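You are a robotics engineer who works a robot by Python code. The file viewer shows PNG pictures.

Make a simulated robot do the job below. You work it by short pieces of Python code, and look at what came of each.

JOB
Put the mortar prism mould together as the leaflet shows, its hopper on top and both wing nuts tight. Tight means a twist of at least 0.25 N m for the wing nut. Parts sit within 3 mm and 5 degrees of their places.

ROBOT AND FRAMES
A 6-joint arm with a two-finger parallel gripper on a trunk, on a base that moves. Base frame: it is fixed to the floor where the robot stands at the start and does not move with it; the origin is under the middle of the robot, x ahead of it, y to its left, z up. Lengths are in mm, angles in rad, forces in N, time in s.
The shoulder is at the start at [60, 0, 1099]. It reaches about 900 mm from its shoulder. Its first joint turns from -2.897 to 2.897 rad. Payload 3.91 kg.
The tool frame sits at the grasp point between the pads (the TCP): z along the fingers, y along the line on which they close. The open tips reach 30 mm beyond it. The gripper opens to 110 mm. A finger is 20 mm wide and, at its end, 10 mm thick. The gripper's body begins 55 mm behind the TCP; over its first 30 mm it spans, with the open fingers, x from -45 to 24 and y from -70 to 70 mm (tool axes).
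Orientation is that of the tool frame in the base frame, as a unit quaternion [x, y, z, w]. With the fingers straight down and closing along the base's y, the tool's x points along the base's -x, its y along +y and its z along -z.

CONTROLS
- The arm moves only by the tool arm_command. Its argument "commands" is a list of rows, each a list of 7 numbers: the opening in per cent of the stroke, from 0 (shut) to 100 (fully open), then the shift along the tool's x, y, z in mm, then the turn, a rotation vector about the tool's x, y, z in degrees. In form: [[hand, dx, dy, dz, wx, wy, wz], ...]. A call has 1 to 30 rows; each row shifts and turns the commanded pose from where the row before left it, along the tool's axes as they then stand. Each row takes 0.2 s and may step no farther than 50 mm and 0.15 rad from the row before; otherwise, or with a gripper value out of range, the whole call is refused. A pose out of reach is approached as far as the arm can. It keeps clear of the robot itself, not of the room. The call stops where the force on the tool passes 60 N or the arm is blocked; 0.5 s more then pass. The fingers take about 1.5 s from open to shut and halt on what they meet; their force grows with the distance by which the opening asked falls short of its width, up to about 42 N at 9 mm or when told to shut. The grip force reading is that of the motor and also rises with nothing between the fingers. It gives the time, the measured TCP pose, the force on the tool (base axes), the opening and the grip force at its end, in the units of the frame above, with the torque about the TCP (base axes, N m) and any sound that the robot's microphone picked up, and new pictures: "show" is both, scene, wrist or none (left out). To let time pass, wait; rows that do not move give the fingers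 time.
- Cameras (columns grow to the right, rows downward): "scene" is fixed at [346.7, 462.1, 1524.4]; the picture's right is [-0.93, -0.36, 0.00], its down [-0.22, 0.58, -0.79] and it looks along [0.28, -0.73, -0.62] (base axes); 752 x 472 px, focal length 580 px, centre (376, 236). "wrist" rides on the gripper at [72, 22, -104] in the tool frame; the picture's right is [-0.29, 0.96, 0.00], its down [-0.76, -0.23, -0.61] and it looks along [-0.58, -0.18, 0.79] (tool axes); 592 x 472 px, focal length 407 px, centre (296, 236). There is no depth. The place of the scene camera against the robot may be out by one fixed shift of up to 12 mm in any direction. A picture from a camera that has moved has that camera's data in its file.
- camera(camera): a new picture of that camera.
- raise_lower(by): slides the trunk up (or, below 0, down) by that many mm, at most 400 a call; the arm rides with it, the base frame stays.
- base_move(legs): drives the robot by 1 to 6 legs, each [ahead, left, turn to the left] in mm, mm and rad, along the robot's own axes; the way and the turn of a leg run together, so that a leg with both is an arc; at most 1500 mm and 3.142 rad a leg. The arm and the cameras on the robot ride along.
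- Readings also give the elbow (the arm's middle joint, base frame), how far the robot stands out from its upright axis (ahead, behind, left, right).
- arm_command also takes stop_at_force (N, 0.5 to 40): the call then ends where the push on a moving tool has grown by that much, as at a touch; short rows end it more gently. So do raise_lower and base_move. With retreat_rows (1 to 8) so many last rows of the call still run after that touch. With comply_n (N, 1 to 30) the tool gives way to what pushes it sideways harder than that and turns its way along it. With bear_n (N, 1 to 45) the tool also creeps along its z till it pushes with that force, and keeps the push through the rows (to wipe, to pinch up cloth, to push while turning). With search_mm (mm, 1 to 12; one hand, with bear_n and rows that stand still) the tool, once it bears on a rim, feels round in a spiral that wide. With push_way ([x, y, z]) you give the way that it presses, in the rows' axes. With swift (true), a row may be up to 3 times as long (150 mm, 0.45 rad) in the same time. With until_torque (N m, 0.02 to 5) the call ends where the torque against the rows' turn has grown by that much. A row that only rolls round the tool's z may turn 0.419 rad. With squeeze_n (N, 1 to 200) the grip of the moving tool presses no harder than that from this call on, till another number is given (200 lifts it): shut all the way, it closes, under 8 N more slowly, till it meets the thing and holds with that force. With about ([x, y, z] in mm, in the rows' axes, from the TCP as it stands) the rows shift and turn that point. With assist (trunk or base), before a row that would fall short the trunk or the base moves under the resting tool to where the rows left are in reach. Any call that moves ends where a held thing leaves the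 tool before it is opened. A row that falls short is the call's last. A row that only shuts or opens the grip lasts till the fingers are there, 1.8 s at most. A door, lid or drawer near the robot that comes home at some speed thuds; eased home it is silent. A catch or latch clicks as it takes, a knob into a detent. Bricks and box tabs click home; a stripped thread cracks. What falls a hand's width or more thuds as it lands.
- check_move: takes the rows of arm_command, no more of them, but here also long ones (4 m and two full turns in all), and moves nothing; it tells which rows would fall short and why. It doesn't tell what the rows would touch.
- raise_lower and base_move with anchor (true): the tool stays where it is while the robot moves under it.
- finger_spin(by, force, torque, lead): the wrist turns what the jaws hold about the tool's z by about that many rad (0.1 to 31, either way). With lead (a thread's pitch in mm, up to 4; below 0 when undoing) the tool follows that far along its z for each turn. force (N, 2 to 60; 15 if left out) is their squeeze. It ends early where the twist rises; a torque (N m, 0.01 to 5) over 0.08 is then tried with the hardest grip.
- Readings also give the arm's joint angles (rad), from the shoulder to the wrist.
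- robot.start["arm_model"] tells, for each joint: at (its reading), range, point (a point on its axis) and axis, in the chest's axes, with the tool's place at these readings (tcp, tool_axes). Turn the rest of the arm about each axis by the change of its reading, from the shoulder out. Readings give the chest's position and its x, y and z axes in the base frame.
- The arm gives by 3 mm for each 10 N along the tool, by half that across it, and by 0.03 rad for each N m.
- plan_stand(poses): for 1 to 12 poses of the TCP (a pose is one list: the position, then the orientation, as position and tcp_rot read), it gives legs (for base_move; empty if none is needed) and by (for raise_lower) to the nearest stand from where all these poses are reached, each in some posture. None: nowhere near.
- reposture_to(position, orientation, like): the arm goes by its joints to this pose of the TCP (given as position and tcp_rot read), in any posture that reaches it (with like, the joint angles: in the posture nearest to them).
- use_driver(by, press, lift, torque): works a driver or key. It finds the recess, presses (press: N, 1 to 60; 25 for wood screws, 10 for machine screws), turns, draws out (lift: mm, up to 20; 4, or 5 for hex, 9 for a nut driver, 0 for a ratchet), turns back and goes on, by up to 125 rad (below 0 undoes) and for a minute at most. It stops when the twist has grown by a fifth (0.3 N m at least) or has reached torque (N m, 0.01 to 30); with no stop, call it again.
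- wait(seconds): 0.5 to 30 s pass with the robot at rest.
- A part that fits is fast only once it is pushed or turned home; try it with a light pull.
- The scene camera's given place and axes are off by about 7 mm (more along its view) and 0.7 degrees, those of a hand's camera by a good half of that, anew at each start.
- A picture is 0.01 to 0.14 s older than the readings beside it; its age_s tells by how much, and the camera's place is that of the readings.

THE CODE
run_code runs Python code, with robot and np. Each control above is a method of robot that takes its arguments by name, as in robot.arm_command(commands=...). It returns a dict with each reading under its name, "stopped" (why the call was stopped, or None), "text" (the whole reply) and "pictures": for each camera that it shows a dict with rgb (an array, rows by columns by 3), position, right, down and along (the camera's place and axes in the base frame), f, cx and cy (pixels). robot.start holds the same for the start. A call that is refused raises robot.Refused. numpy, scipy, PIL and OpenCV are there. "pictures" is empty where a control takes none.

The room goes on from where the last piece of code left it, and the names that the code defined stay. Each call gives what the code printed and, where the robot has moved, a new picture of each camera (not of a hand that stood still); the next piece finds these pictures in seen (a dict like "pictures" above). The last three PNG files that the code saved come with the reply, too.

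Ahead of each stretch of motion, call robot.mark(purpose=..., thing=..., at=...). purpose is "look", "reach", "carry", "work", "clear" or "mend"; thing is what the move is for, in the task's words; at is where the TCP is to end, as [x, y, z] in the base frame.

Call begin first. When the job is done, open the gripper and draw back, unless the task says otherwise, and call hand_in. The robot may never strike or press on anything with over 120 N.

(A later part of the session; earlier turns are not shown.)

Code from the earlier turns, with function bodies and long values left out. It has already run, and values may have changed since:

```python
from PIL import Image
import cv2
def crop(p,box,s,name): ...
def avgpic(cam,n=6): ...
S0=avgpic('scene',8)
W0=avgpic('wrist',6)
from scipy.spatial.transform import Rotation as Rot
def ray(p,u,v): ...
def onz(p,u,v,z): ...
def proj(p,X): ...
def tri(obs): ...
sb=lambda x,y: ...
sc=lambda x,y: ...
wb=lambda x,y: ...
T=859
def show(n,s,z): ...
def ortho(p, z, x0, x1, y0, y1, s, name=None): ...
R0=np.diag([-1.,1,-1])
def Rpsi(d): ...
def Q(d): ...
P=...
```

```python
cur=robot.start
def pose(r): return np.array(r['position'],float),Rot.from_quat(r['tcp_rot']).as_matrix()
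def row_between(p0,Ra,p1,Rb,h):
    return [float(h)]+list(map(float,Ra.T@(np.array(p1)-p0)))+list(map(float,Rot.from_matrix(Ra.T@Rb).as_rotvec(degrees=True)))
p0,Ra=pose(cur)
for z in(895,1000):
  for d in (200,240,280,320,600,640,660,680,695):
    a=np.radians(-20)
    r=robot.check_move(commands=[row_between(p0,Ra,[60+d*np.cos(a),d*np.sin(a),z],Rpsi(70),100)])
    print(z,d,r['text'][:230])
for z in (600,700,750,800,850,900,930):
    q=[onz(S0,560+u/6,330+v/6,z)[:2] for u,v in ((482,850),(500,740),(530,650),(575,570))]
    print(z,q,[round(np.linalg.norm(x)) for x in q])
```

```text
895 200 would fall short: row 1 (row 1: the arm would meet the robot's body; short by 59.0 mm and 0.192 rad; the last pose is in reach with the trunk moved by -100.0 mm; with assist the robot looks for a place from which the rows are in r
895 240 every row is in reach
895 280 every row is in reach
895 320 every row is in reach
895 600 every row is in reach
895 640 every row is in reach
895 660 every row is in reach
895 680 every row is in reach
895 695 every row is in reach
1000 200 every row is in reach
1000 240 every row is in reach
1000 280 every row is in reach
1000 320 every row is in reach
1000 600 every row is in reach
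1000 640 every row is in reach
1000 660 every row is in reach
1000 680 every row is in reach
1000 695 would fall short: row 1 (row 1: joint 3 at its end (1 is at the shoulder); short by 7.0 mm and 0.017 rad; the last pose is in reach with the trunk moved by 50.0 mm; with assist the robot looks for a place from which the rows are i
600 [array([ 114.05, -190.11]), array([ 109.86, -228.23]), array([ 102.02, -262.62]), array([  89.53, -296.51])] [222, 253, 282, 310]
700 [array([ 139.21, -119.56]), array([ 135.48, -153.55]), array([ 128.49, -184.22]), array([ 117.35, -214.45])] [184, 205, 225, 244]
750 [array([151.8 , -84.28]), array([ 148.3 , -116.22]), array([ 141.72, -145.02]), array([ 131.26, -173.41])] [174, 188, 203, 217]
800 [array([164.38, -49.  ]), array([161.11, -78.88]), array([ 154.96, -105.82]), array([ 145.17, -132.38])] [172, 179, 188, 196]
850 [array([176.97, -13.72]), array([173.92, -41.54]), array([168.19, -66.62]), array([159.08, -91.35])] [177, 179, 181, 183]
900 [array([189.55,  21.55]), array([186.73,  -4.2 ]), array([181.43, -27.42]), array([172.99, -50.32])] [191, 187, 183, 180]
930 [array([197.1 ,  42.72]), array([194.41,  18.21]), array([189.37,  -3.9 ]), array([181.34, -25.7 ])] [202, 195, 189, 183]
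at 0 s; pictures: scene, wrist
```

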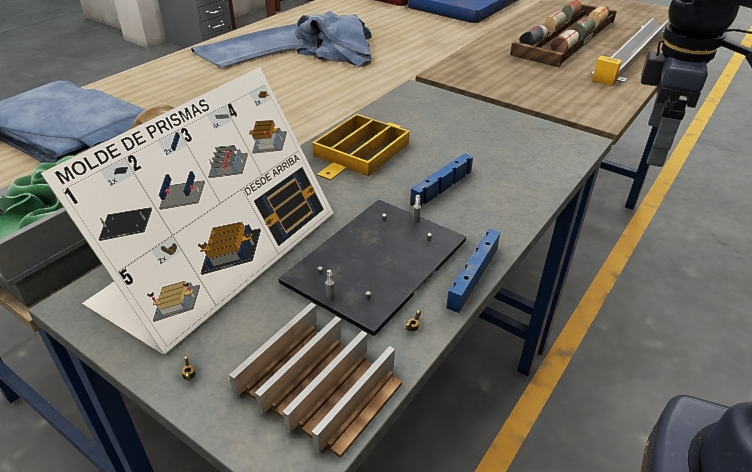

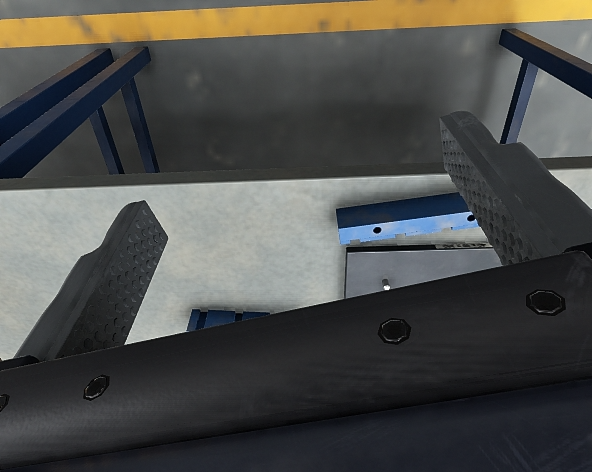

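```python
LOG=[]
def keep(r,tag):
    global cur
    cur=r
    LOG.append((tag,r))
    print(tag,'t',r['time'],'p',r['position'],'q',r['tcp_rot'],'F',r['ft_force'],'M',r['wrist_torque'],'open',r['opening'],'g',r['grasp_force'],'stop',r['stopped'])
    return r
V={}
def snap(tag,n=5):
    p=avgpic('wrist',n); p['tcp'],p['R']=pose(cur); p['r']=cur; V[tag]=p
    Rc=np.c_[p['right'],p['down'],p['along']]
    print(tag,'cam in tool',p['R'].T@(p['position']-p['tcp']),Rot.from_matrix(p['R'].T@Rc).as_rotvec(degrees=True))
    return p
W0['tcp'],W0['R']=pose(robot.start);W0['r']=robot.start;V['w0']=W0
robot.mark(purpose='reach',thing='first end plate',at=[579,-527,905])
r=keep(robot.base_move(legs=[[104,-234,0]]),'base1');print(r['text'])
p=snap('w1');crop(p,(0,0,592,400),2.5,'a.png')
p=W0;Rc=np.c_[p['right'],p['down'],p['along']];print(p['R'].T@(p['position']-p['tcp']),Rot.from_matrix(p['R'].T@Rc).as_rotvec(degrees=True))
```

```text
base1 t 2.1 p [341.3, -599.2, 1155.8] q [-0.002, 1.0, -0.001, 0.0] F [-0.6, 0.5, 0.8] M [0.0, -0.01, 0.0] open 109.9 g 0.0 stop None
time: 2.1
position: [341.3, -599.2, 1155.8]
tcp_rot: [-0.002, 1.0, -0.001, 0.0]
ft_force: [-0.6, 0.5, 0.8]
wrist_torque: [0.0, -0.01, 0.0]
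opening: 109.9
grasp_force: 0.0
joint angles: [1.119, 0.311, 0.0, 1.456, 0.0, 1.375, -1.119]
elbow: [200.0, -307.5, 1455.5]
trunk travel left (down, up): [-539.0, 51.0]
robot x, y, heading: [98.1, -235.5, -0.001]
stands out: [296.0, 296.0, 296.0, 436.0]
chest position: [102.0, -233.1, 1098.3]
chest axes: [[1.0, 0.0016, -0.0001], [-0.0016, 1.0, 0.0004], [0.0001, -0.0004, 1.0]]
w1 cam in tool [  70.71   22.68 -103.75] [-25.76 -34.72 102.81]
[  71.15   22.54 -102.55] [-25.85 -34.71 102.61]
at 2 s; pictures: scene, wrist, a.png
```

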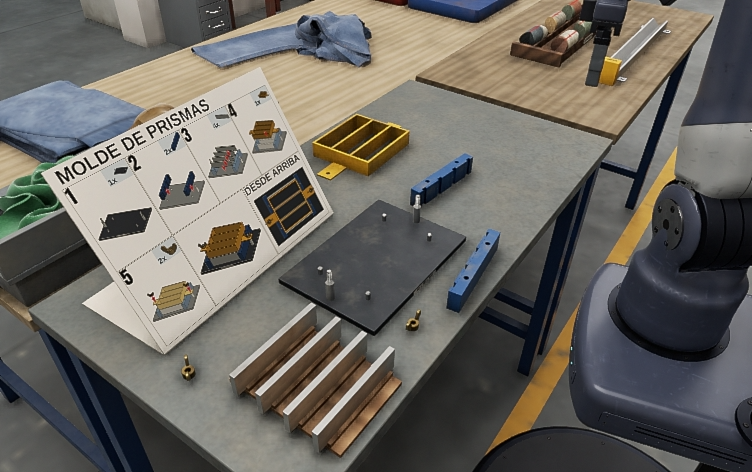

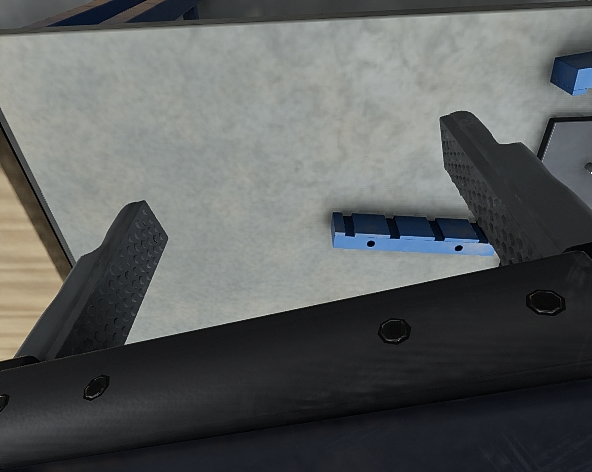

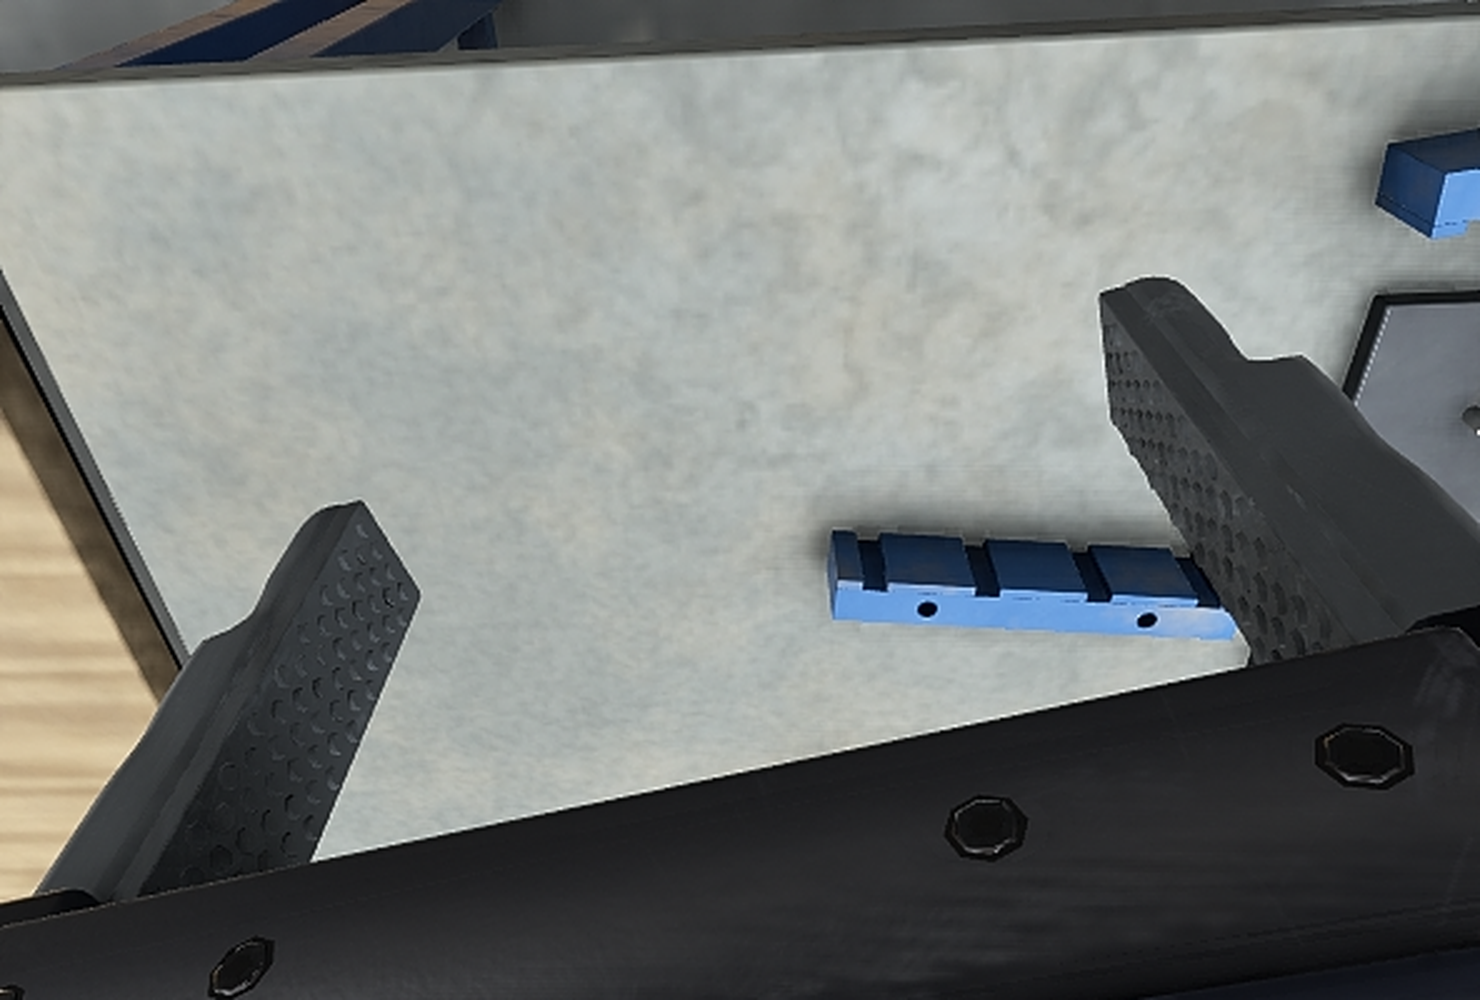

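```python
for k in V:
    p=V[k];print(k,[list(np.round(p[x],4)) for x in('position','right','down','along')])
for i in range(3):
    p=robot.camera(camera='wrist')['pictures']['wrist'];print([list(np.round(p[x],4)) for x in('position','right')],p.keys())
p=V['w1']
for X,(u,v) in zip([(10,-55,30),(-10,-55,30),(10,55,30),(-10,55,30)],[(360,502),(420,596),(1099,294),(1110,422)]):
    print(X,proj(p,p['tcp']+p['R']@np.array(X)),u/2.5,v/2.5, p['R'].T@(onz(p,u/2.5,v/2.5,p['tcp'][2]-30)-p['tcp']))
print(tri([sb(933,310),(p,927/2.5,608/2.5)]),tri([sb(787,405),(p,1147/2.5,620/2.5)]))
print(onz(p,927/2.5,608/2.5,899),onz(p,1147/2.5,620/2.5,899))
print('basecorner',tri([wb(163,497),(p,1387/2.5,306/2.5)]))
print('A top corner',tri([wb(112,353),(p,1445/2.5,174/2.5)]))
print('A bot corner',tri([wb(97,233),(p,1390/2.5,144/2.5)]))
print('B bot corner',tri([(W0,170+178/8,280+232/8),(p,833/2.5,531/2.5)]))
crop(p,(90,180,200,280),10,'a.png');crop(p,(420,95,530,195),10,'b.png')
```

```text
w0 [[np.float64(166.6), np.float64(-343.9), np.float64(1257.6)], [np.float64(0.2888), np.float64(0.9574), np.float64(-0.0004)], [np.float64(0.7599), np.float64(-0.229), np.float64(0.6084)], [np.float64(0.5824), np.float64(-0.1761), np.float64(-0.7935)]]
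w1 [[np.float64(270.5), np.float64(-576.6), np.float64(1259.5)], [np.float64(0.2902), np.float64(0.9569), np.float64(-0.0005)], [np.float64(0.7602), np.float64(-0.2302), np.float64(0.6075)], [np.float64(0.5814), np.float64(-0.1767), np.float64(-0.7942)]]
[[np.float64(270.5), np.float64(-576.6), np.float64(1259.5)], [np.float64(0.2902), np.float64(0.9569), np.float64(-0.0005)]] dict_keys(['position', 'right', 'down', 'along', 'f', 'cx', 'cy', 'age_s', 'rgb'])
[[np.float64(270.5), np.float64(-576.6), np.float64(1259.5)], [np.float64(0.2902), np.float64(0.9569), np.float64(-0.0005)]] dict_keys(['position', 'right', 'down', 'along', 'f', 'cx', 'cy', 'age_s', 'rgb'])
[[np.float64(270.5), np.float64(-576.6), np.float64(1259.5)], [np.float64(0.2902), np.float64(0.9569), np.float64(-0.0005)]] dict_keys(['position', 'right', 'down', 'along', 'f', 'cx', 'cy', 'age_s', 'rgb'])
(10, -55, 30) [[147.77 191.77]] 144.0 200.8 [  6.72 -58.53  30.12]
(-10, -55, 30) [[172.42 231.86]] 168.0 238.4 [-12.62 -58.42  30.12]
(10, 55, 30) [[441.5  108.13]] 439.6 117.6 [ 6.9  54.08 29.89]
(-10, 55, 30) [[446.27 160.12]] 444.0 168.8 [-13.31  53.89  29.89]
(array([ 564.7 , -578.07,  898.63]), [3.4, 3.4]) (array([ 599.72, -484.09,  899.91]), [3.1, 3.1])
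[ 568.73 -578.84  899.  ] [ 604.74 -484.04  899.  ]
basecorner (array([ 493.6 , -376.69,  871.1 ]), [0.0, 0.0])
A top corner (array([ 433.6 , -375.89,  899.09]), [0.1, 0.1])
A bot corner (array([ 433.26, -375.39,  860.8 ]), [0.2, 0.2])
B bot corner (array([ 543.43, -613.34,  857.94]), [0.0, 0.0])
at 2 s; pictures: a.png, b.png
```

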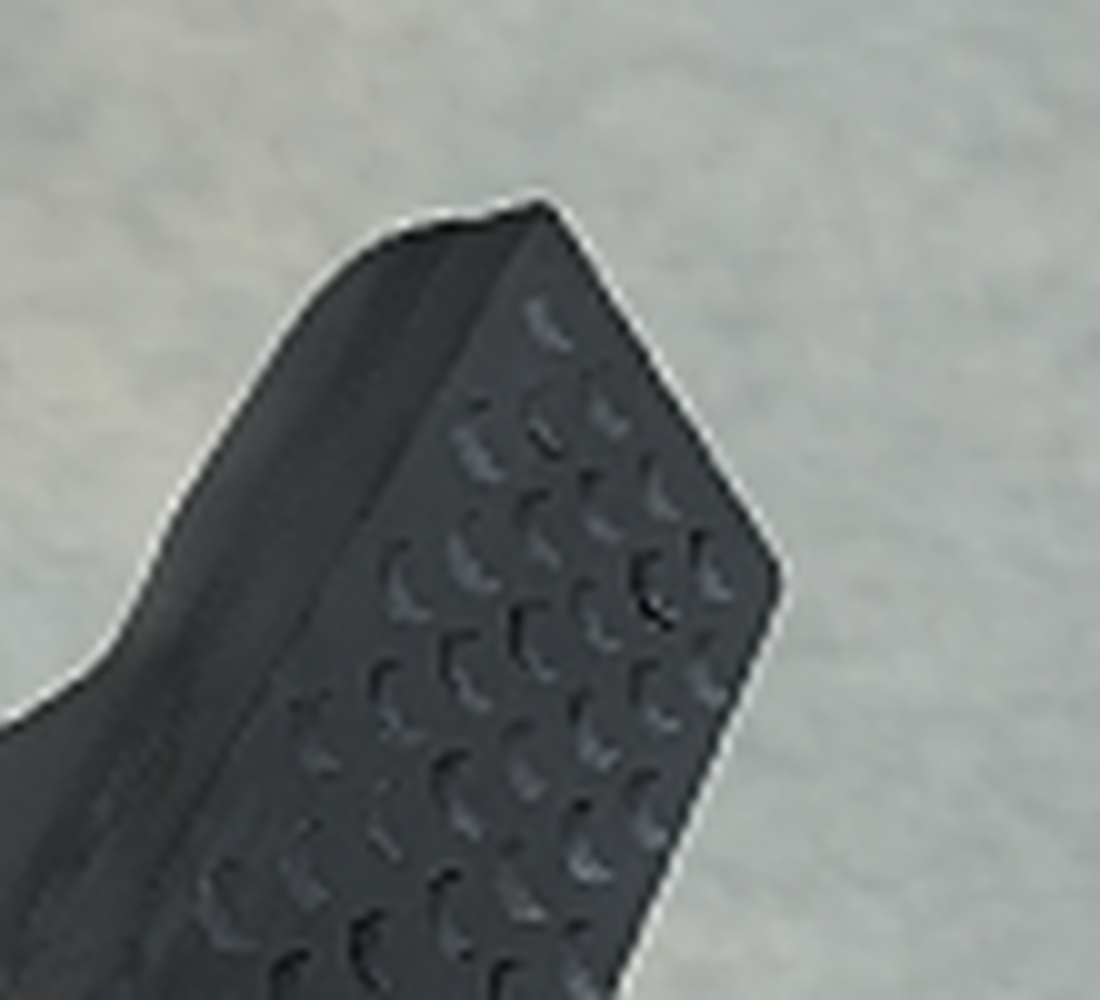

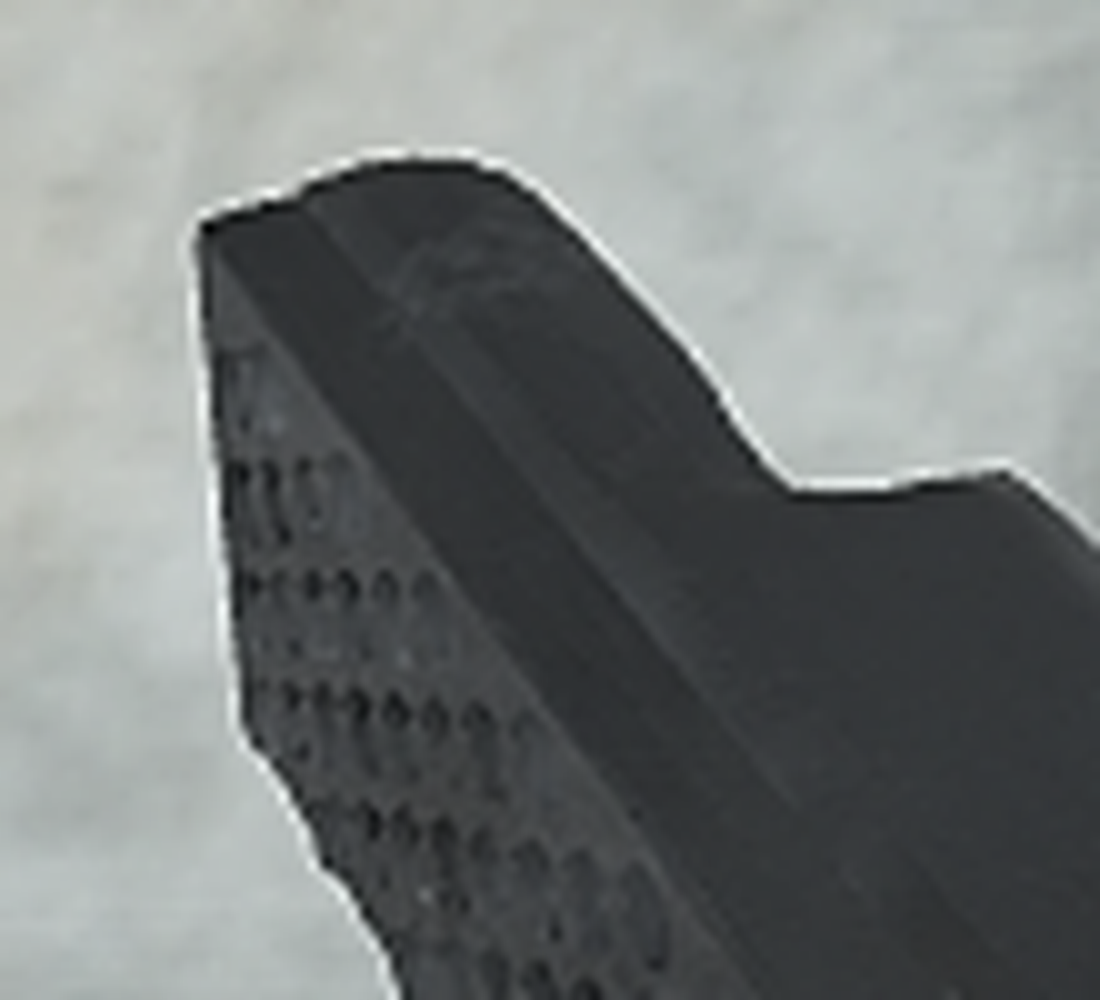

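```python
AM=robot.start['arm_model']
def fk_chest(q):
    Tm=np.eye(4)
    for i in range(7):
        ax=np.array(AM['axis'][i],float)
        if np.linalg.norm(ax)<.5: continue
        Rj=Rot.from_rotvec(ax/np.linalg.norm(ax)*(q[i]-AM['at'][i])).as_matrix();pt=np.array(AM['point'][i],float)
        J=np.eye(4);J[:3,:3]=Rj;J[:3,3]=pt-Rj@pt;Tm=Tm@J
    return Tm[:3,:3]@np.array(AM['tcp'])+Tm[:3,3],Tm[:3,:3]@np.array(AM['tool_axes']).T
def fk(r):
    p,Rm=fk_chest(r['joint angles']);C=np.array(r['chest axes']).T
    return C@p+np.array(r['chest position']),C@Rm
def ypr(Rm):
    D=Rm@R0.T; e=Rot.from_matrix(D).as_euler('zyx',degrees=True); return e
CMD=[np.array([341.6,-599.0,1155.3]),Rpsi(-0.09)]
def path_rows(wps,hand,vmax=40,wmax=7.5,blend=25,start=None):
    # wps: list of (xyz, yaw or matrix); hand: number or function of fraction
    p0,Ra=start or CMD
    Ps=[np.array(p0,float)];Rs=[Ra];W=[np.zeros(3)]
    for x,y in wps:
        Rb=Rpsi(y) if np.isscalar(y) else y
        W.append(W[-1]+Rot.from_matrix(Rb@Rs[-1].T).as_rotvec(degrees=True));Ps.append(np.array(x,float));Rs.append(Rb)
    X=np.c_[np.array(Ps),np.array(W)]
    pts=[X[0]]
    for i in range(1,len(X)-1):
        la=np.linalg.norm(X[i,:3]-X[i-1,:3]);lb=np.linalg.norm(X[i+1,:3]-X[i,:3])
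        a=X[i]+(X[i-1]-X[i])*min(.5,blend/max(la,1e-6));b=X[i]+(X[i+1]-X[i])*min(.5,blend/max(lb,1e-6))
        for t in np.linspace(0,1,12): pts.append((1-t)**2*a+2*t*(1-t)*X[i]+t*t*b)
    pts.append(X[-1]);pts=np.array(pts)
    d=np.diff(pts,axis=0);c=np.maximum(np.linalg.norm(d[:,:3],axis=1)/vmax,np.linalg.norm(d[:,3:],axis=1)/wmax)+1e-9
    s=np.r_[0,np.cumsum(c)];n=1
    while True:
        w=np.array([min(1,(i+1)/2.5,(n-i)/2.5) for i in range(n)])
        if w.sum()>=s[-1]: break
        n+=1
    ss=np.cumsum(w)/w.sum()*s[-1];rows=[];pp,RR=np.array(p0,float),Ra
    for i,q in enumerate(ss):
        x=np.array([np.interp(q,s,pts[:,k]) for k in range(6)])
        Rn=Rs[-1] if i==n-1 else Rot.from_rotvec(x[3:],degrees=True).as_matrix()@Ra
        rows.append(row_between(pp,RR,x[:3],Rn,hand((i+1)/n) if callable(hand) else hand));pp,RR=x[:3],Rn
    return rows,[pp,RR]
def report(r):
    p,Rm=pose(r);f,Rf=fk(r)
    print('   cmd',CMD[0],ypr(CMD[1]),'| meas-cmd',p-CMD[0],ypr(Rm),'| fk-cmd',f-CMD[0],ypr(Rf),'chest',r['chest position'])
def go(wps,hand,tag,vmax=40,wmax=7.5,blend=25,extra=(),pre=(),**kw):
    global CMD
    rows,end=path_rows(wps,hand,vmax,wmax,blend)
    rows=[list(x) for x in pre]+rows+[list(x) for x in extra]
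    r=robot.arm_command(commands=rows,**kw);keep(r,tag)
    CMD=end
    r['cmd']=[CMD[0].copy(),CMD[1].copy()]
    report(r)
    if r['stopped']: print(r['text'])
    return r
rows,end=path_rows([([570,-535,1040],62),([584,-530,985],69.3)],45)
print(len(rows),robot.check_move(commands=rows)['text'])
robot.mark(purpose='reach',thing='first end plate',at=[584,-530,904])
go([([580,-531,1050],69.3)],50,'B_high')
p=snap('w2');crop(p,(0,0,592,400),2.5,'a.png')
```

```text
12 every row is in reach
B_high t 5.3 p [578.1, -531.9, 1050.1] q [-0.569, 0.822, 0.002, 0.001] F [-0.3, -0.7, -0.2] M [0.03, -0.03, -0.02] open 55.3 g 0.1 stop None
   cmd [ 580. -531. 1050.] [69.3  0.  -0. ] | meas-cmd [-1.9 -0.9  0.1] [69.38  0.04  0.25] | fk-cmd [-1.73  1.05 -0.39] [69.31  0.02  0.18] chest [103.3, -232.6, 1097.4]
w2 cam in tool [  71.35   20.56 -104.64] [-25.57 -34.83 102.55]
at 5 s; pictures: scene, wrist, a.png
```

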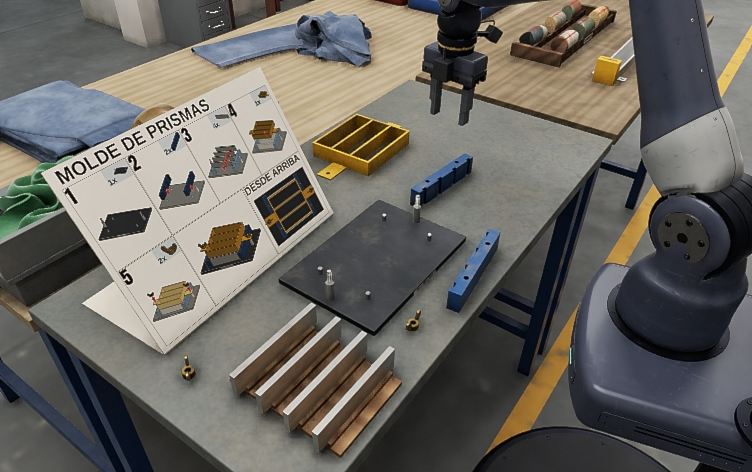

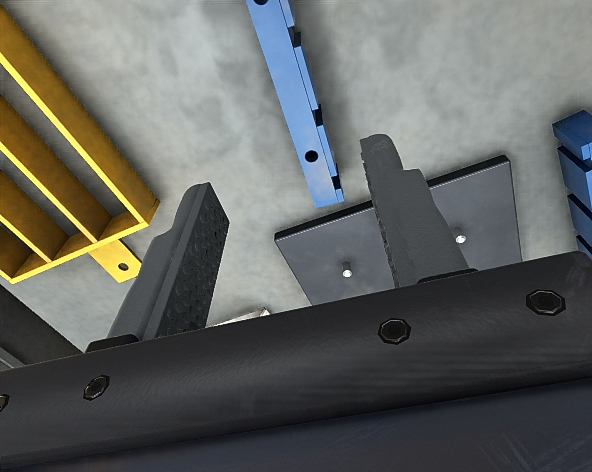

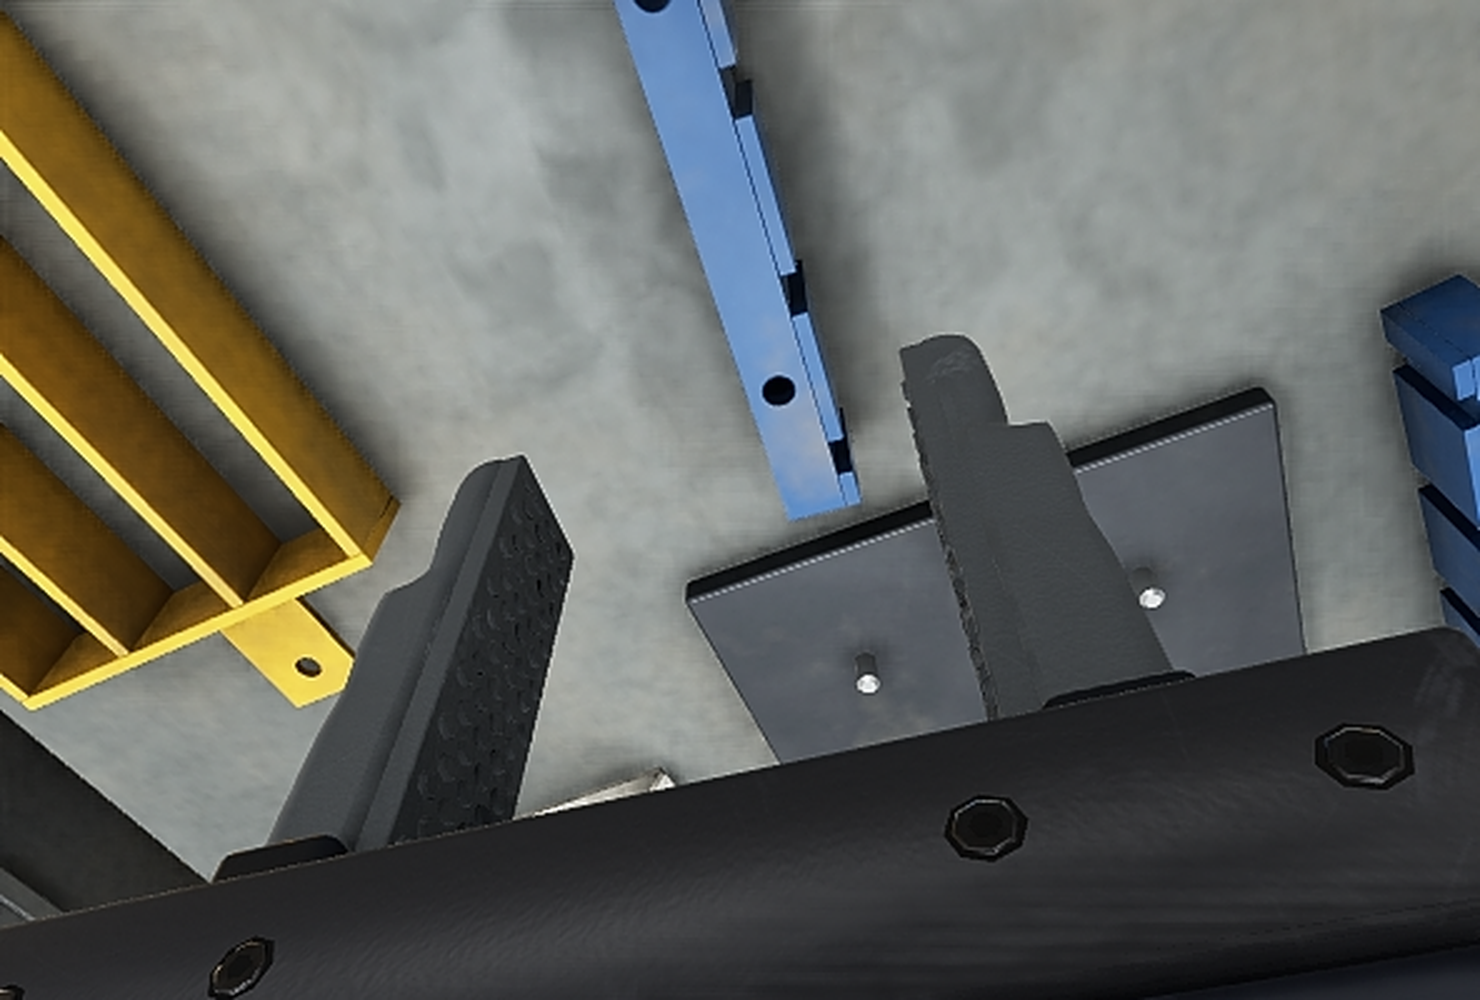

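```python
from PIL import ImageDraw
V['S']=S0
def tiles(items,name,half=12,s=10,cols=6):
    n=len(items);w=2*half*s;sheet=Image.new('RGB',(cols*(w+4),((n+cols-1)//cols)*(w+4)),'white')
    for i,(vw,lab,u,v) in enumerate(items):
        im=V[vw]['rgb'];M=np.float32([[1/s,0,u-half-.5+.5/s],[0,1/s,v-half-.5+.5/s]])
        t=cv2.warpAffine(im,M,(w,w),flags=cv2.INTER_CUBIC|cv2.WARP_INVERSE_MAP)
        t=(255*(t/255.)**.75).astype(np.uint8)
        t=Image.fromarray(t);d=ImageDraw.Draw(t);c=w/2
        for a,b in((-25,-5),(5,25)):
            d.line([c+a,c,c+b,c],fill='red');d.line([c,c+a,c,c+b],fill='red')
        d.text((3,3),f'{vw} {lab} {u:.1f},{v:.1f}',fill=(0,255,0))
        sheet.paste(t,((i%cols)*(w+4),(i//cols)*(w+4)))
    sheet.save(name)
def blob(vw,u,v,r,dark=True,frac=.5):
    im=V[vw]['rgb'].astype(np.float32).mean(2);s=8;w=int(2*r*s)
    for it in range(2):
        M=np.float32([[1/s,0,u-r-.5+.5/s],[0,1/s,v-r-.5+.5/s]])
        t=cv2.warpAffine(im,M,(w,w),flags=cv2.INTER_LINEAR|cv2.WARP_INVERSE_MAP,borderMode=cv2.BORDER_REPLICATE)
        if not dark:t=-t
        lo=t[w//2-8:w//2+8,w//2-8:w//2+8].mean();hi=np.median(np.r_[t[0],t[-1],t[:,0],t[:,-1]])
        m=(t<lo+frac*(hi-lo)).astype(np.uint8);n,lab=cv2.connectedComponents(m);m=lab==lab[w//2,w//2]
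        ys,xs=np.nonzero(m);u,v=u-r+(xs.mean()+.5)/s,v-r+(ys.mean()+.5)/s
    ev=np.linalg.eigvalsh(np.cov(xs,ys))
    return u,v,4*np.sqrt(ev)/s
OB={}
def ob(vw,lab,u,v,sig=.4): OB[(vw,lab)]=(u,v,sig)
for vw,lab,u,v,r,dk in [('S','A_h1',*sb(1088,717)[1:],4,1),('S','A_h2',*sb(981,888)[1:],4,1),('S','B_h1',*sb(933,310)[1:],3.5,1),('S','B_h2',*sb(787,405)[1:],3.5,1),
  ('w0','A_h1',*wb(343,360)[1:],6,1),('w1','B_h1',927/2.5,608/2.5,6,1),('w1','B_h2',1147/2.5,620/2.5,6,1),('w2','B_h2',778/2.5,390/2.5,9,1),
  ('w2','p1',868/2.5,683/2.5,7,0),('w2','p2',1152/2.5,597/2.5,7,0),('S','p1',*sb(571,574)[1:],4,0),('S','p2',*sb(797,672)[1:],4,0),('S','p3',*sb(490,964)[1:],4,0),('S','p4',*sb(250,840)[1:],4,0),('S','H_h1',*sb(290,366)[1:],3.5,1)]:
    a=blob(vw,u,v,r,dk);print(vw,lab,u,v,a);ob(vw,lab,a[0],a[1],.3 if dk else .5)
k=1/2.5
ob('w0','p2',*wb(402,705)[1:],.6);ob('w0','A_h2',*wb(908,287)[1:],.5)
ob('w2','H_h1',308*k,667*k)
ob('w0','A_t_b1',*wb(112,353)[1:]);ob('w0','A_b_b1',*wb(97,233)[1:]);ob('w0','A_t_g1',*wb(122,447)[1:])
ob('w1','A_t_b1',1445*k,174*k);ob('w1','A_b_b1',1390*k,144*k);ob('w1','A_t_g1',1431*k,239*k);ob('w1','A_b_g1',1375*k,205*k)
ob('w2','A_b_b1',1459*k,275*k);ob('w2','A_b_g1',1381*k,311*k)
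ob('w1','B_b_g1',833*k,531*k);ob('w1','B_t_b1',833*k,619*k);ob('w1','B_t_b2',1232*k,639*k);ob('w0','B_b_g1',170+178/8,280+232/8)
ob('w2','B_t_b2',789*k,521*k);ob('w2','B_t_g2',861*k,503*k)
ob('S','B_t_b2',*sb(705,441)[1:]);ob('S','B_t_b1',*sb(975,266)[1:]);ob('S','B_t_g2',*sb(746,461)[1:])
ob('w2','H_t_d',371*k,562*k);ob('w2','H_t_a',29*k,711*k);ob('w2','H_b_d',400*k,503*k);ob('w2','H_e_a',299*k,708*k)
ob('S','H_t_d',*sb(491,314)[1:]);ob('S','H_t_a',*sb(212,213)[1:]);ob('S','H_b_d',*sb(491,379)[1:]);ob('S','H_e_a',*sb(235,371)[1:])
ob('w1','f_L_p',144.2,199.9);ob('w1','f_L_m',168.4,238.0);ob('w1','f_R_p',439.7,117.2);ob('w1','f_R_m',444.3,168.0)
ob('w2','f_L_p',523*k,454*k);ob('w2','f_L_m',574*k,556*k);ob('w2','f_R_p',899*k,349*k)
it=[(a,b,*OB[(a,b)][:2]) for a,b in OB]
tiles(it[:24],'a.png');tiles(it[24:],'b.png')
```

```text
S A_h1 487.6 243.4 (np.float64(487.71518922254216), np.float64(243.5898112916495), array([2.72, 4.84]))
S A_h2 466.2 277.6 (np.float64(466.2792668081814), np.float64(277.8613042595633), array([3.35, 4.9 ]))
S B_h1 456.6 162.0 (np.float64(456.73561020902577), np.float64(162.07826327433628), array([2.15, 4.13]))
S B_h2 427.4 181.0 (np.float64(427.4806798484659), np.float64(181.22589213916837), array([2.48, 4.25]))
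w0 A_h1 377.1666666666667 230.0 (np.float64(377.2985328103987), np.float64(230.24017705843906), array([6.09, 7.97]))
w1 B_h1 370.8 243.2 (np.float64(370.9668042470838), np.float64(243.79000876223435), array([5.81, 7.79]))
w1 B_h2 458.8 248.0 (np.float64(458.8066619110959), np.float64(248.21409679910752), array([5.39, 8.03]))
w2 B_h2 311.2 156.0 (np.float64(311.5483497416006), np.float64(156.34507839919866), array([11.62, 13.16]))
w2 p1 347.2 273.2 (np.float64(347.06925992323), np.float64(273.71228077504406), array([7.08, 7.74]))
w2 p2 460.8 238.8 (np.float64(460.6303036745001), np.float64(239.5069194639135), array([7.09, 9.44]))
S p1 384.2 214.8 (np.float64(384.2996048838775), np.float64(214.92987402273175), array([2.76, 3.58]))
S p2 429.4 234.4 (np.float64(429.5237135151234), np.float64(234.40994945985102), array([3.1 , 3.38]))
S p3 368.0 292.8 (np.float64(368.16656089280735), np.float64(293.00584970611334), array([3.61, 4.92]))
S p4 320.0 268.0 (np.float64(320.09940624672043), np.float64(268.1716348598968), array([3.42, 4.6 ]))
S H_h1 328.0 173.2 (np.float64(328.0846159715957), np.float64(173.1496847829502), array([2.27, 4.19]))
at 5 s; pictures: a.png, b.png
```

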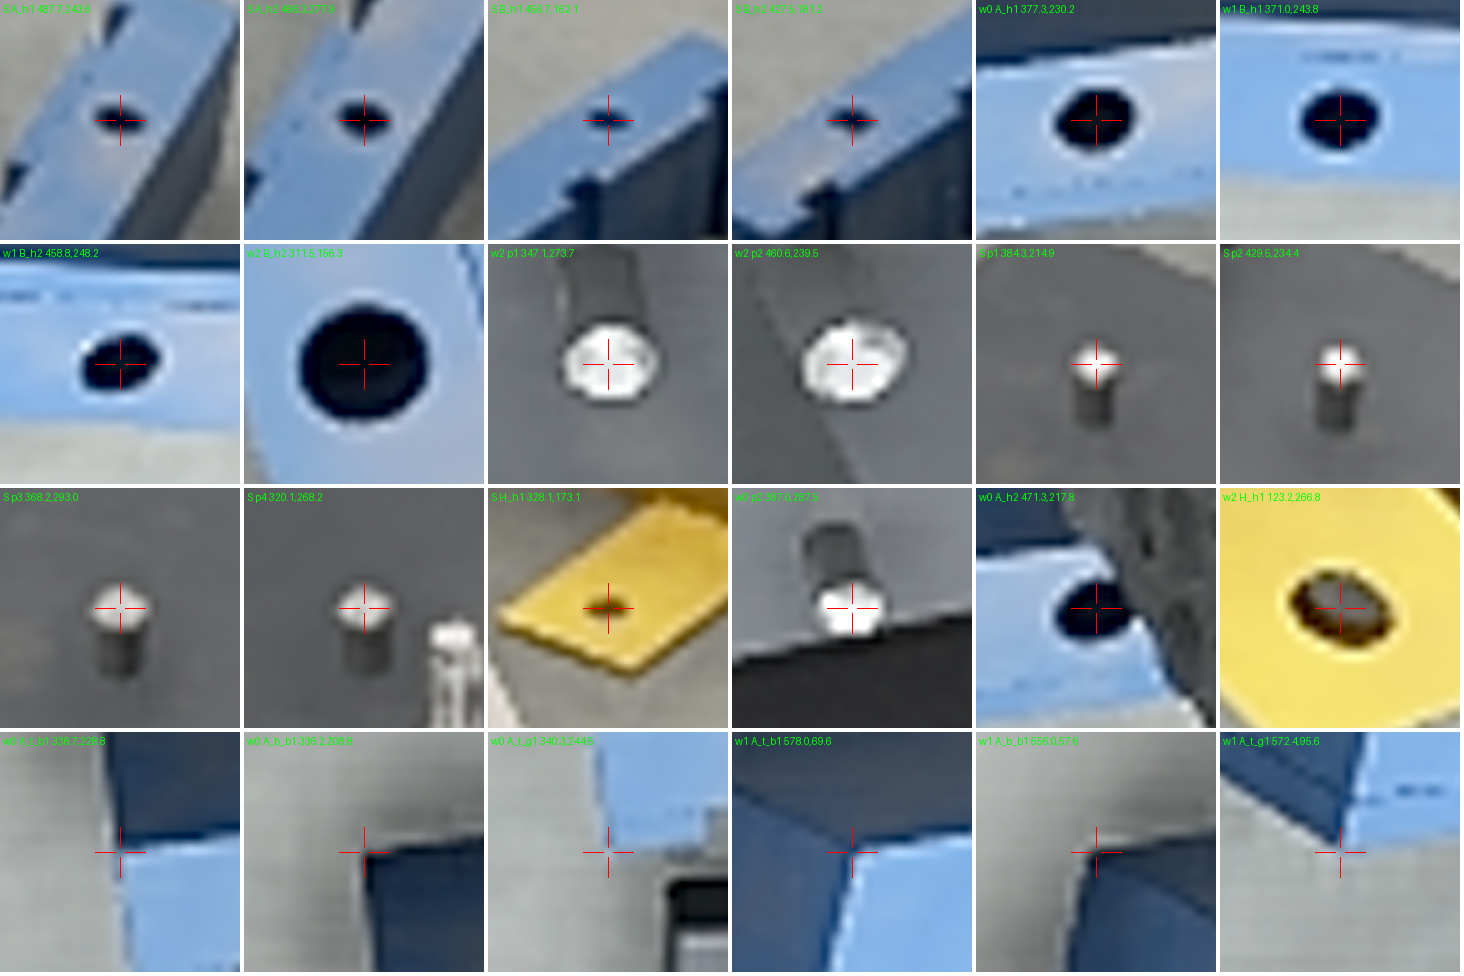

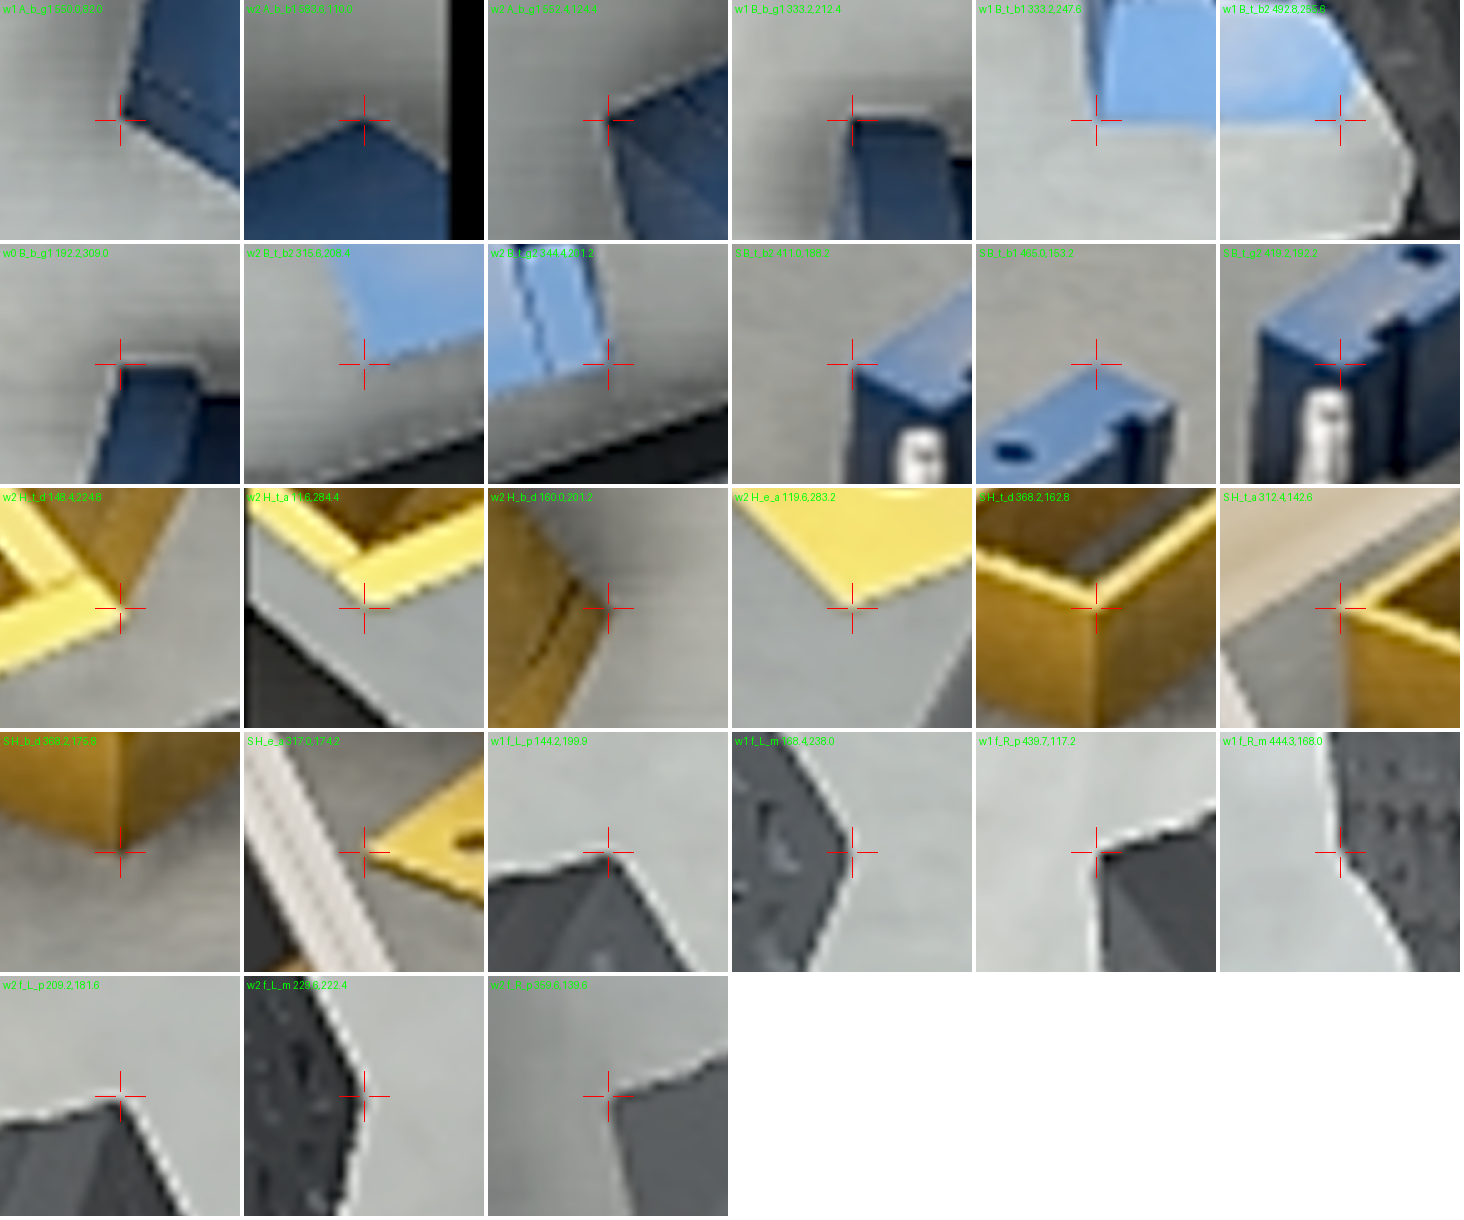

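```python
from scipy.optimize import least_squares
del OB[('w1','B_t_b2')]
ob('w2','H_t_d',148.6,225.4);ob('w1','A_t_g1',572.4,95.3);ob('S','B_t_g2',419.2,192.5)
PR={} # name: [value, prior mean, prior sigma]
def par(n,v,s): PR[n]=[float(v),float(v),float(s)]
for i in range(3):
    par(f'he{i}',0,4);par(f'hr{i}',0,.4);par(f'se{i}',0,8);par(f'sr{i}',0,.7)
    par(f'np{i}',[72,22,-104][i],.3);par(f'nr{i}',[-25.73,-34.75,102.66][i],.3)
par('wf',0,.002);par('sf',0,.002);par('wk',0,.01);par('sk',0,.01)
par('T',860,10);par('eL',92,5);par('eb',8,3);par('eg',12,3);par('eH',40,1);par('hs',50,1)
par('Ax',450,20);par('Ay',-280,20);par('Aa',82,5);par('Bx',584,20);par('By',-530,20);par('Ba',69,5)
par('Px',621,20);par('Py',-262,20);par('Pa',75,5);par('pu',93,5);par('pz',24,5);par('su',127,5);par('shz',50,5);par('stz',76,8)
par('Hx',790,20);par('Hy',-614,20);par('Ha',77,5);par('Hl',84,5);par('Hw',74,5);par('HH',35,5);par('Hez',3,2);par('Hel',143,5);par('Hew',17,5)
par('fw',10,.3);par('fz',30,.4);par('fo',0,.3)
def loc(g,o,a,b,z):
    t=np.radians(g[o+'a']);c,s=np.cos(t),np.sin(t)
    return np.array([g[o+'x']+a*c-b*s,g[o+'y']+a*s+b*c,g['T']+z])
CUSTOM={}
def point(g,lab,vw=None):
    if lab in CUSTOM: return CUSTOM[lab](g,vw)
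    w=lab.split('_')
    if w[0] in 'AB':
        sg=1 if w[0]=='B' else -1;e=-1 if lab[-1]=='1' else 1
        if w[1][0]=='h': return loc(g,w[0],e*g['hs'],0,g['eH'])
        return loc(g,w[0],e*g['eL'],sg*(g['eg'] if w[2][0]=='g' else -g['eb']),g['eH'] if w[1]=='t' else 0)
    if lab in('p1','p2','p3','p4'):
        a,b=dict(p1=(-1,-1),p2=(-1,1),p3=(1,1),p4=(1,-1))[lab];return loc(g,'P',a*g['pu'],b*g['hs'],g['pz'])
    if w[0] in('sh','st'): return loc(g,'P',(-1 if w[1]=='1' else 1)*g['su'],0,g[w[0]+'z'])
    if w[0]=='H':
        if w[1][0]=='h': return loc(g,'H',g['su']*(1 if w[1]=='h1' else -1),0,g['Hez'])
        a,b=dict(a=(1,-1),b=(-1,-1),c=(-1,1),d=(1,1))[w[2]]
        if w[1]=='e': return loc(g,'H',a*g['Hel'],b*g['Hew'],g['Hez'])
        return loc(g,'H',a*g['Hl'],b*g['Hw'],g['HH'] if w[1]=='t' else 0)
    if w[0]=='f':
        p,Rm=tool(g,vw);return p+Rm@np.array([g['fw']*(1 if w[2]=='p' else -1),(V[vw]['r']['opening']/2+g['fo'])*(1 if w[1]=='R' else -1),g['fz']])
def v3(g,n): return np.array([g[n+'0'],g[n+'1'],g[n+'2']])
def rv(x): return cv2.Rodrigues(np.radians(np.array(x,float)))[0]
def lg(Rm): return Rot.from_matrix(Rm).as_rotvec(degrees=True)
def sm(Rm): return np.degrees(np.array([Rm[2,1]-Rm[1,2],Rm[0,2]-Rm[2,0],Rm[1,0]-Rm[0,1]])/2)
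def tool(g,vw): return V[vw]['tcp']+v3(g,vw+'.p'),rv(v3(g,vw+'.r'))@V[vw]['R']
def camR(p):
    if 'Rc' not in p:
        U,_,Vt=np.linalg.svd(np.c_[p['right'],p['down'],p['along']]);p['Rc']=U@Vt
    return p['Rc']
def cam(g,vw):
    if vw[0]=='S': return S0['position']+v3(g,'se'),camR(S0)@rv(v3(g,'sr')),S0['f']*(1+g['sf']),g['sk'],376,236
    p,Rm=tool(g,vw);return p+Rm@(v3(g,'np')+v3(g,'he')),Rm@rv(v3(g,'nr'))@rv(v3(g,'hr')),W0['f']*(1+g['wf']),g['wk'],296,236
def pj(c,X):
    x=(np.asarray(X)-c[0])@c[1];n=x[...,:2]/x[...,2:];n=n*(1+c[3]*(n**2).sum(-1,keepdims=True));return n*c[2]+np.array(c[4:6])
def bp(c,u,v,z):
    m=(np.array([u,v])-c[4:6])/c[2];n=m
    for i in range(5): n=m/(1+c[3]*(n@n))
    d=c[1]@np.r_[n,1];return c[0]+d*(z-c[0][2])/d[2]
EDG=[] # (view, labelA, labelB, pixels, sigma)
EXTRA=[]
def solve(show=(),thr=1.0):
    global G,COV,NAMES
    vs=sorted({a for a,b in OB}|{e[0] for e in EDG})
    for vw in vs:
        if vw[0]!='S' and vw+'.p0' not in PR:
            for i in range(3): par(f'{vw}.p{i}',0,.65);par(f'{vw}.r{i}',0,.11)
            V[vw]['fk']=fk(V[vw]['r'])
    names=list(PR);mu=np.array([PR[n][1] for n in names]);sg=np.array([PR[n][2] for n in names])
    def res(x):
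        g=dict(zip(names,x));C={vw:cam(g,vw) for vw in vs};out=[]
        for (vw,lab),(u,v,s) in OB.items(): out.append((pj(C[vw],point(g,lab,vw))-(u,v))/s)
        for vw,la,lb,px,s in EDG:
            c=C[vw];A=(point(g,la,vw)-c[0])@c[1];B=(point(g,lb,vw)-c[0])@c[1];l=np.array([A[1]*B[2]-A[2]*B[1],A[2]*B[0]-A[0]*B[2],A[0]*B[1]-A[1]*B[0]]);l/=np.hypot(l[0],l[1])
            m=(px-np.array(c[4:6]))/c[2];n=m/(1+c[3]*(m**2).sum(1,keepdims=True))
            out.append((n@l[:2]+l[2])*c[2]/s)
        for vw in vs:
            if vw[0]=='S': continue
            p,Rm=tool(g,vw);q=V[vw]
            out+=[(p+Rm@v3(g,'np')-q['position'])/.65,sm(Rm@rv(v3(g,'nr'))@camR(q).T)/.1,(p-q['fk'][0])/.9,sm(Rm@q['fk'][1].T)/.1]
        for f in EXTRA: out.append(np.atleast_1d(f(g)))
        out.append((x-mu)/sg);return np.concatenate(out)
    s=least_squares(res,np.array([PR[n][0] for n in names]),x_scale=sg,loss='soft_l1',f_scale=2,max_nfev=15,ftol=1e-5)
    for n,x in zip(names,s.x): PR[n][0]=x
    G=dict(zip(names,s.x));COV=np.linalg.inv(s.jac.T@s.jac);NAMES=names;sd=dict(zip(names,np.sqrt(np.diag(COV))))
    print('chi2',round(2*s.cost,1),'dof',len(s.fun)-len(names))
    for (vw,lab),(u,v,_) in OB.items():
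        e=pj(cam(G,vw),point(G,lab,vw))-(u,v)
        if np.abs(e).max()>thr: print('  res',vw,lab,e)
    i=2*len(OB)
    for vw,la,lb,px,sg_ in EDG:
        e=s.fun[i:i+len(px)]*sg_;i+=len(px)
        if np.abs(e).max()>thr: print('  edge',vw,la,lb,e)
    print(', '.join(f'{n}={G[n]:.{4 if n in("wf","sf","wk","sk") else 2}f}±{sd[n]:.2f}' for n in names if (not show or any(n.startswith(k) for k in show))))
import time;t=time.time();solve(thr=.6);print(time.time()-t)
```

```text
chi2 64.2 dof 136
  res w1 A_b_b1 [-0.84  0.18]
  res S H_b_d [0.19 0.7 ]
he0=-0.10±0.57, hr0=0.21±0.15, se0=1.87±3.25, sr0=-0.28±0.15, np0=71.88±0.27, nr0=-25.73±0.08, he1=3.41±0.42, hr1=-0.41±0.11, se1=-2.73±3.37, sr1=0.04±0.18, np1=22.02±0.26, nr1=-34.77±0.08, he2=1.84±0.81, hr2=-0.07±0.10, se2=4.77±4.10, sr2=-0.77±0.15, np2=-103.96±0.26, nr2=102.60±0.07, wf=0.0004±0.00, sf=-0.0001±0.00, wk=0.0004±0.00, sk=-0.0003±0.01, T=858.36±1.38, eL=91.78±0.28, eb=8.70±0.25, eg=13.14±0.25, eH=39.33±0.37, hs=49.96±0.17, Ax=450.31±0.68, Ay=-286.70±0.60, Aa=82.60±0.25, Bx=581.72±0.65, By=-531.56±0.55, Ba=69.57±0.18, Px=621.24±0.81, Py=-263.25±0.93, Pa=75.52±0.27, pu=93.15±0.63, pz=24.03±0.55, su=127.25±2.87, shz=50.00±5.00, stz=76.00±8.00, Hx=792.84±1.48, Hy=-611.42±2.89, Ha=77.84±0.20, Hl=84.02±2.87, Hw=74.94±0.46, HH=34.71±0.58, Hez=3.81±0.62, Hel=142.92±2.88, Hew=17.45±0.56, fw=9.70±0.08, fz=29.99±0.40, fo=0.47±0.20, w0.p0=0.01±0.41, w0.r0=0.04±0.06, w0.p1=-0.03±0.40, w0.r1=0.00±0.06, w0.p2=-0.46±0.44, w0.r2=-0.03±0.06, w1.p0=-0.01±0.42, w1.r0=0.06±0.06, w1.p1=0.30±0.39, w1.r1=0.04±0.06, w1.p2=-0.36±0.42, w1.r2=-0.10±0.06, w2.p0=0.57±0.46, w2.r0=-0.02±0.06, w2.p1=0.37±0.44, w2.r1=-0.02±0.06, w2.p2=0.22±0.42, w2.r2=-0.01±0.06
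0.9310259819030762
at 5 s; pictures: none, as the robot has not moved
```

```python
def intool(vw,u,v,axis,val):
    c=cam(G,vw);p,Rm=tool(G,vw);o=Rm.T@(c[0]-p);d=Rm.T@(bp(c,u,v,0)-c[0]);return o+d*(val-o[axis])/d[axis]
for u,v in((899,349),(950,336),(975,345),(1000,390),(1008,424),(1050,423),(1075,470),(1092,520),(1130,575),(1172,670)): print(intool('w2',u/2.5,v/2.5,0,10))
for u,v in((1099,294),(1150,279),(1185,290),(1225,325),(1250,359),(1300,356),(1350,395),(1380,440),(1479,530)): print(intool('w1',u/2.5,v/2.5,0,10))
crop(S0,(400,188,436,228),24,'a.png');crop(S0,(310,262,348,304),24,'b.png');crop(S0,(395,300,435,340),24,'c.png')
```

```text
[10.   28.31 29.42]
[10.   35.31 29.06]
[10.   37.88 24.38]
[10.   38.5  10.79]
[10.   37.8   2.52]
[10.   42.06  0.41]
[10.   42.21 -9.99]
[ 10.    41.53 -19.15]
[ 10.    42.41 -28.49]
[ 10.    42.01 -41.11]
[10.   55.19 29.22]
[10.   61.82 29.46]
[10.   64.34 23.62]
[10.   65.03 12.  ]
[10.   64.45  2.98]
[10.   68.83  0.93]
[10.   69.58 -8.81]
[ 10.    68.41 -17.43]
[ 10.    68.89 -32.72]
at 5 s; pictures: a.png, b.png, c.png
```

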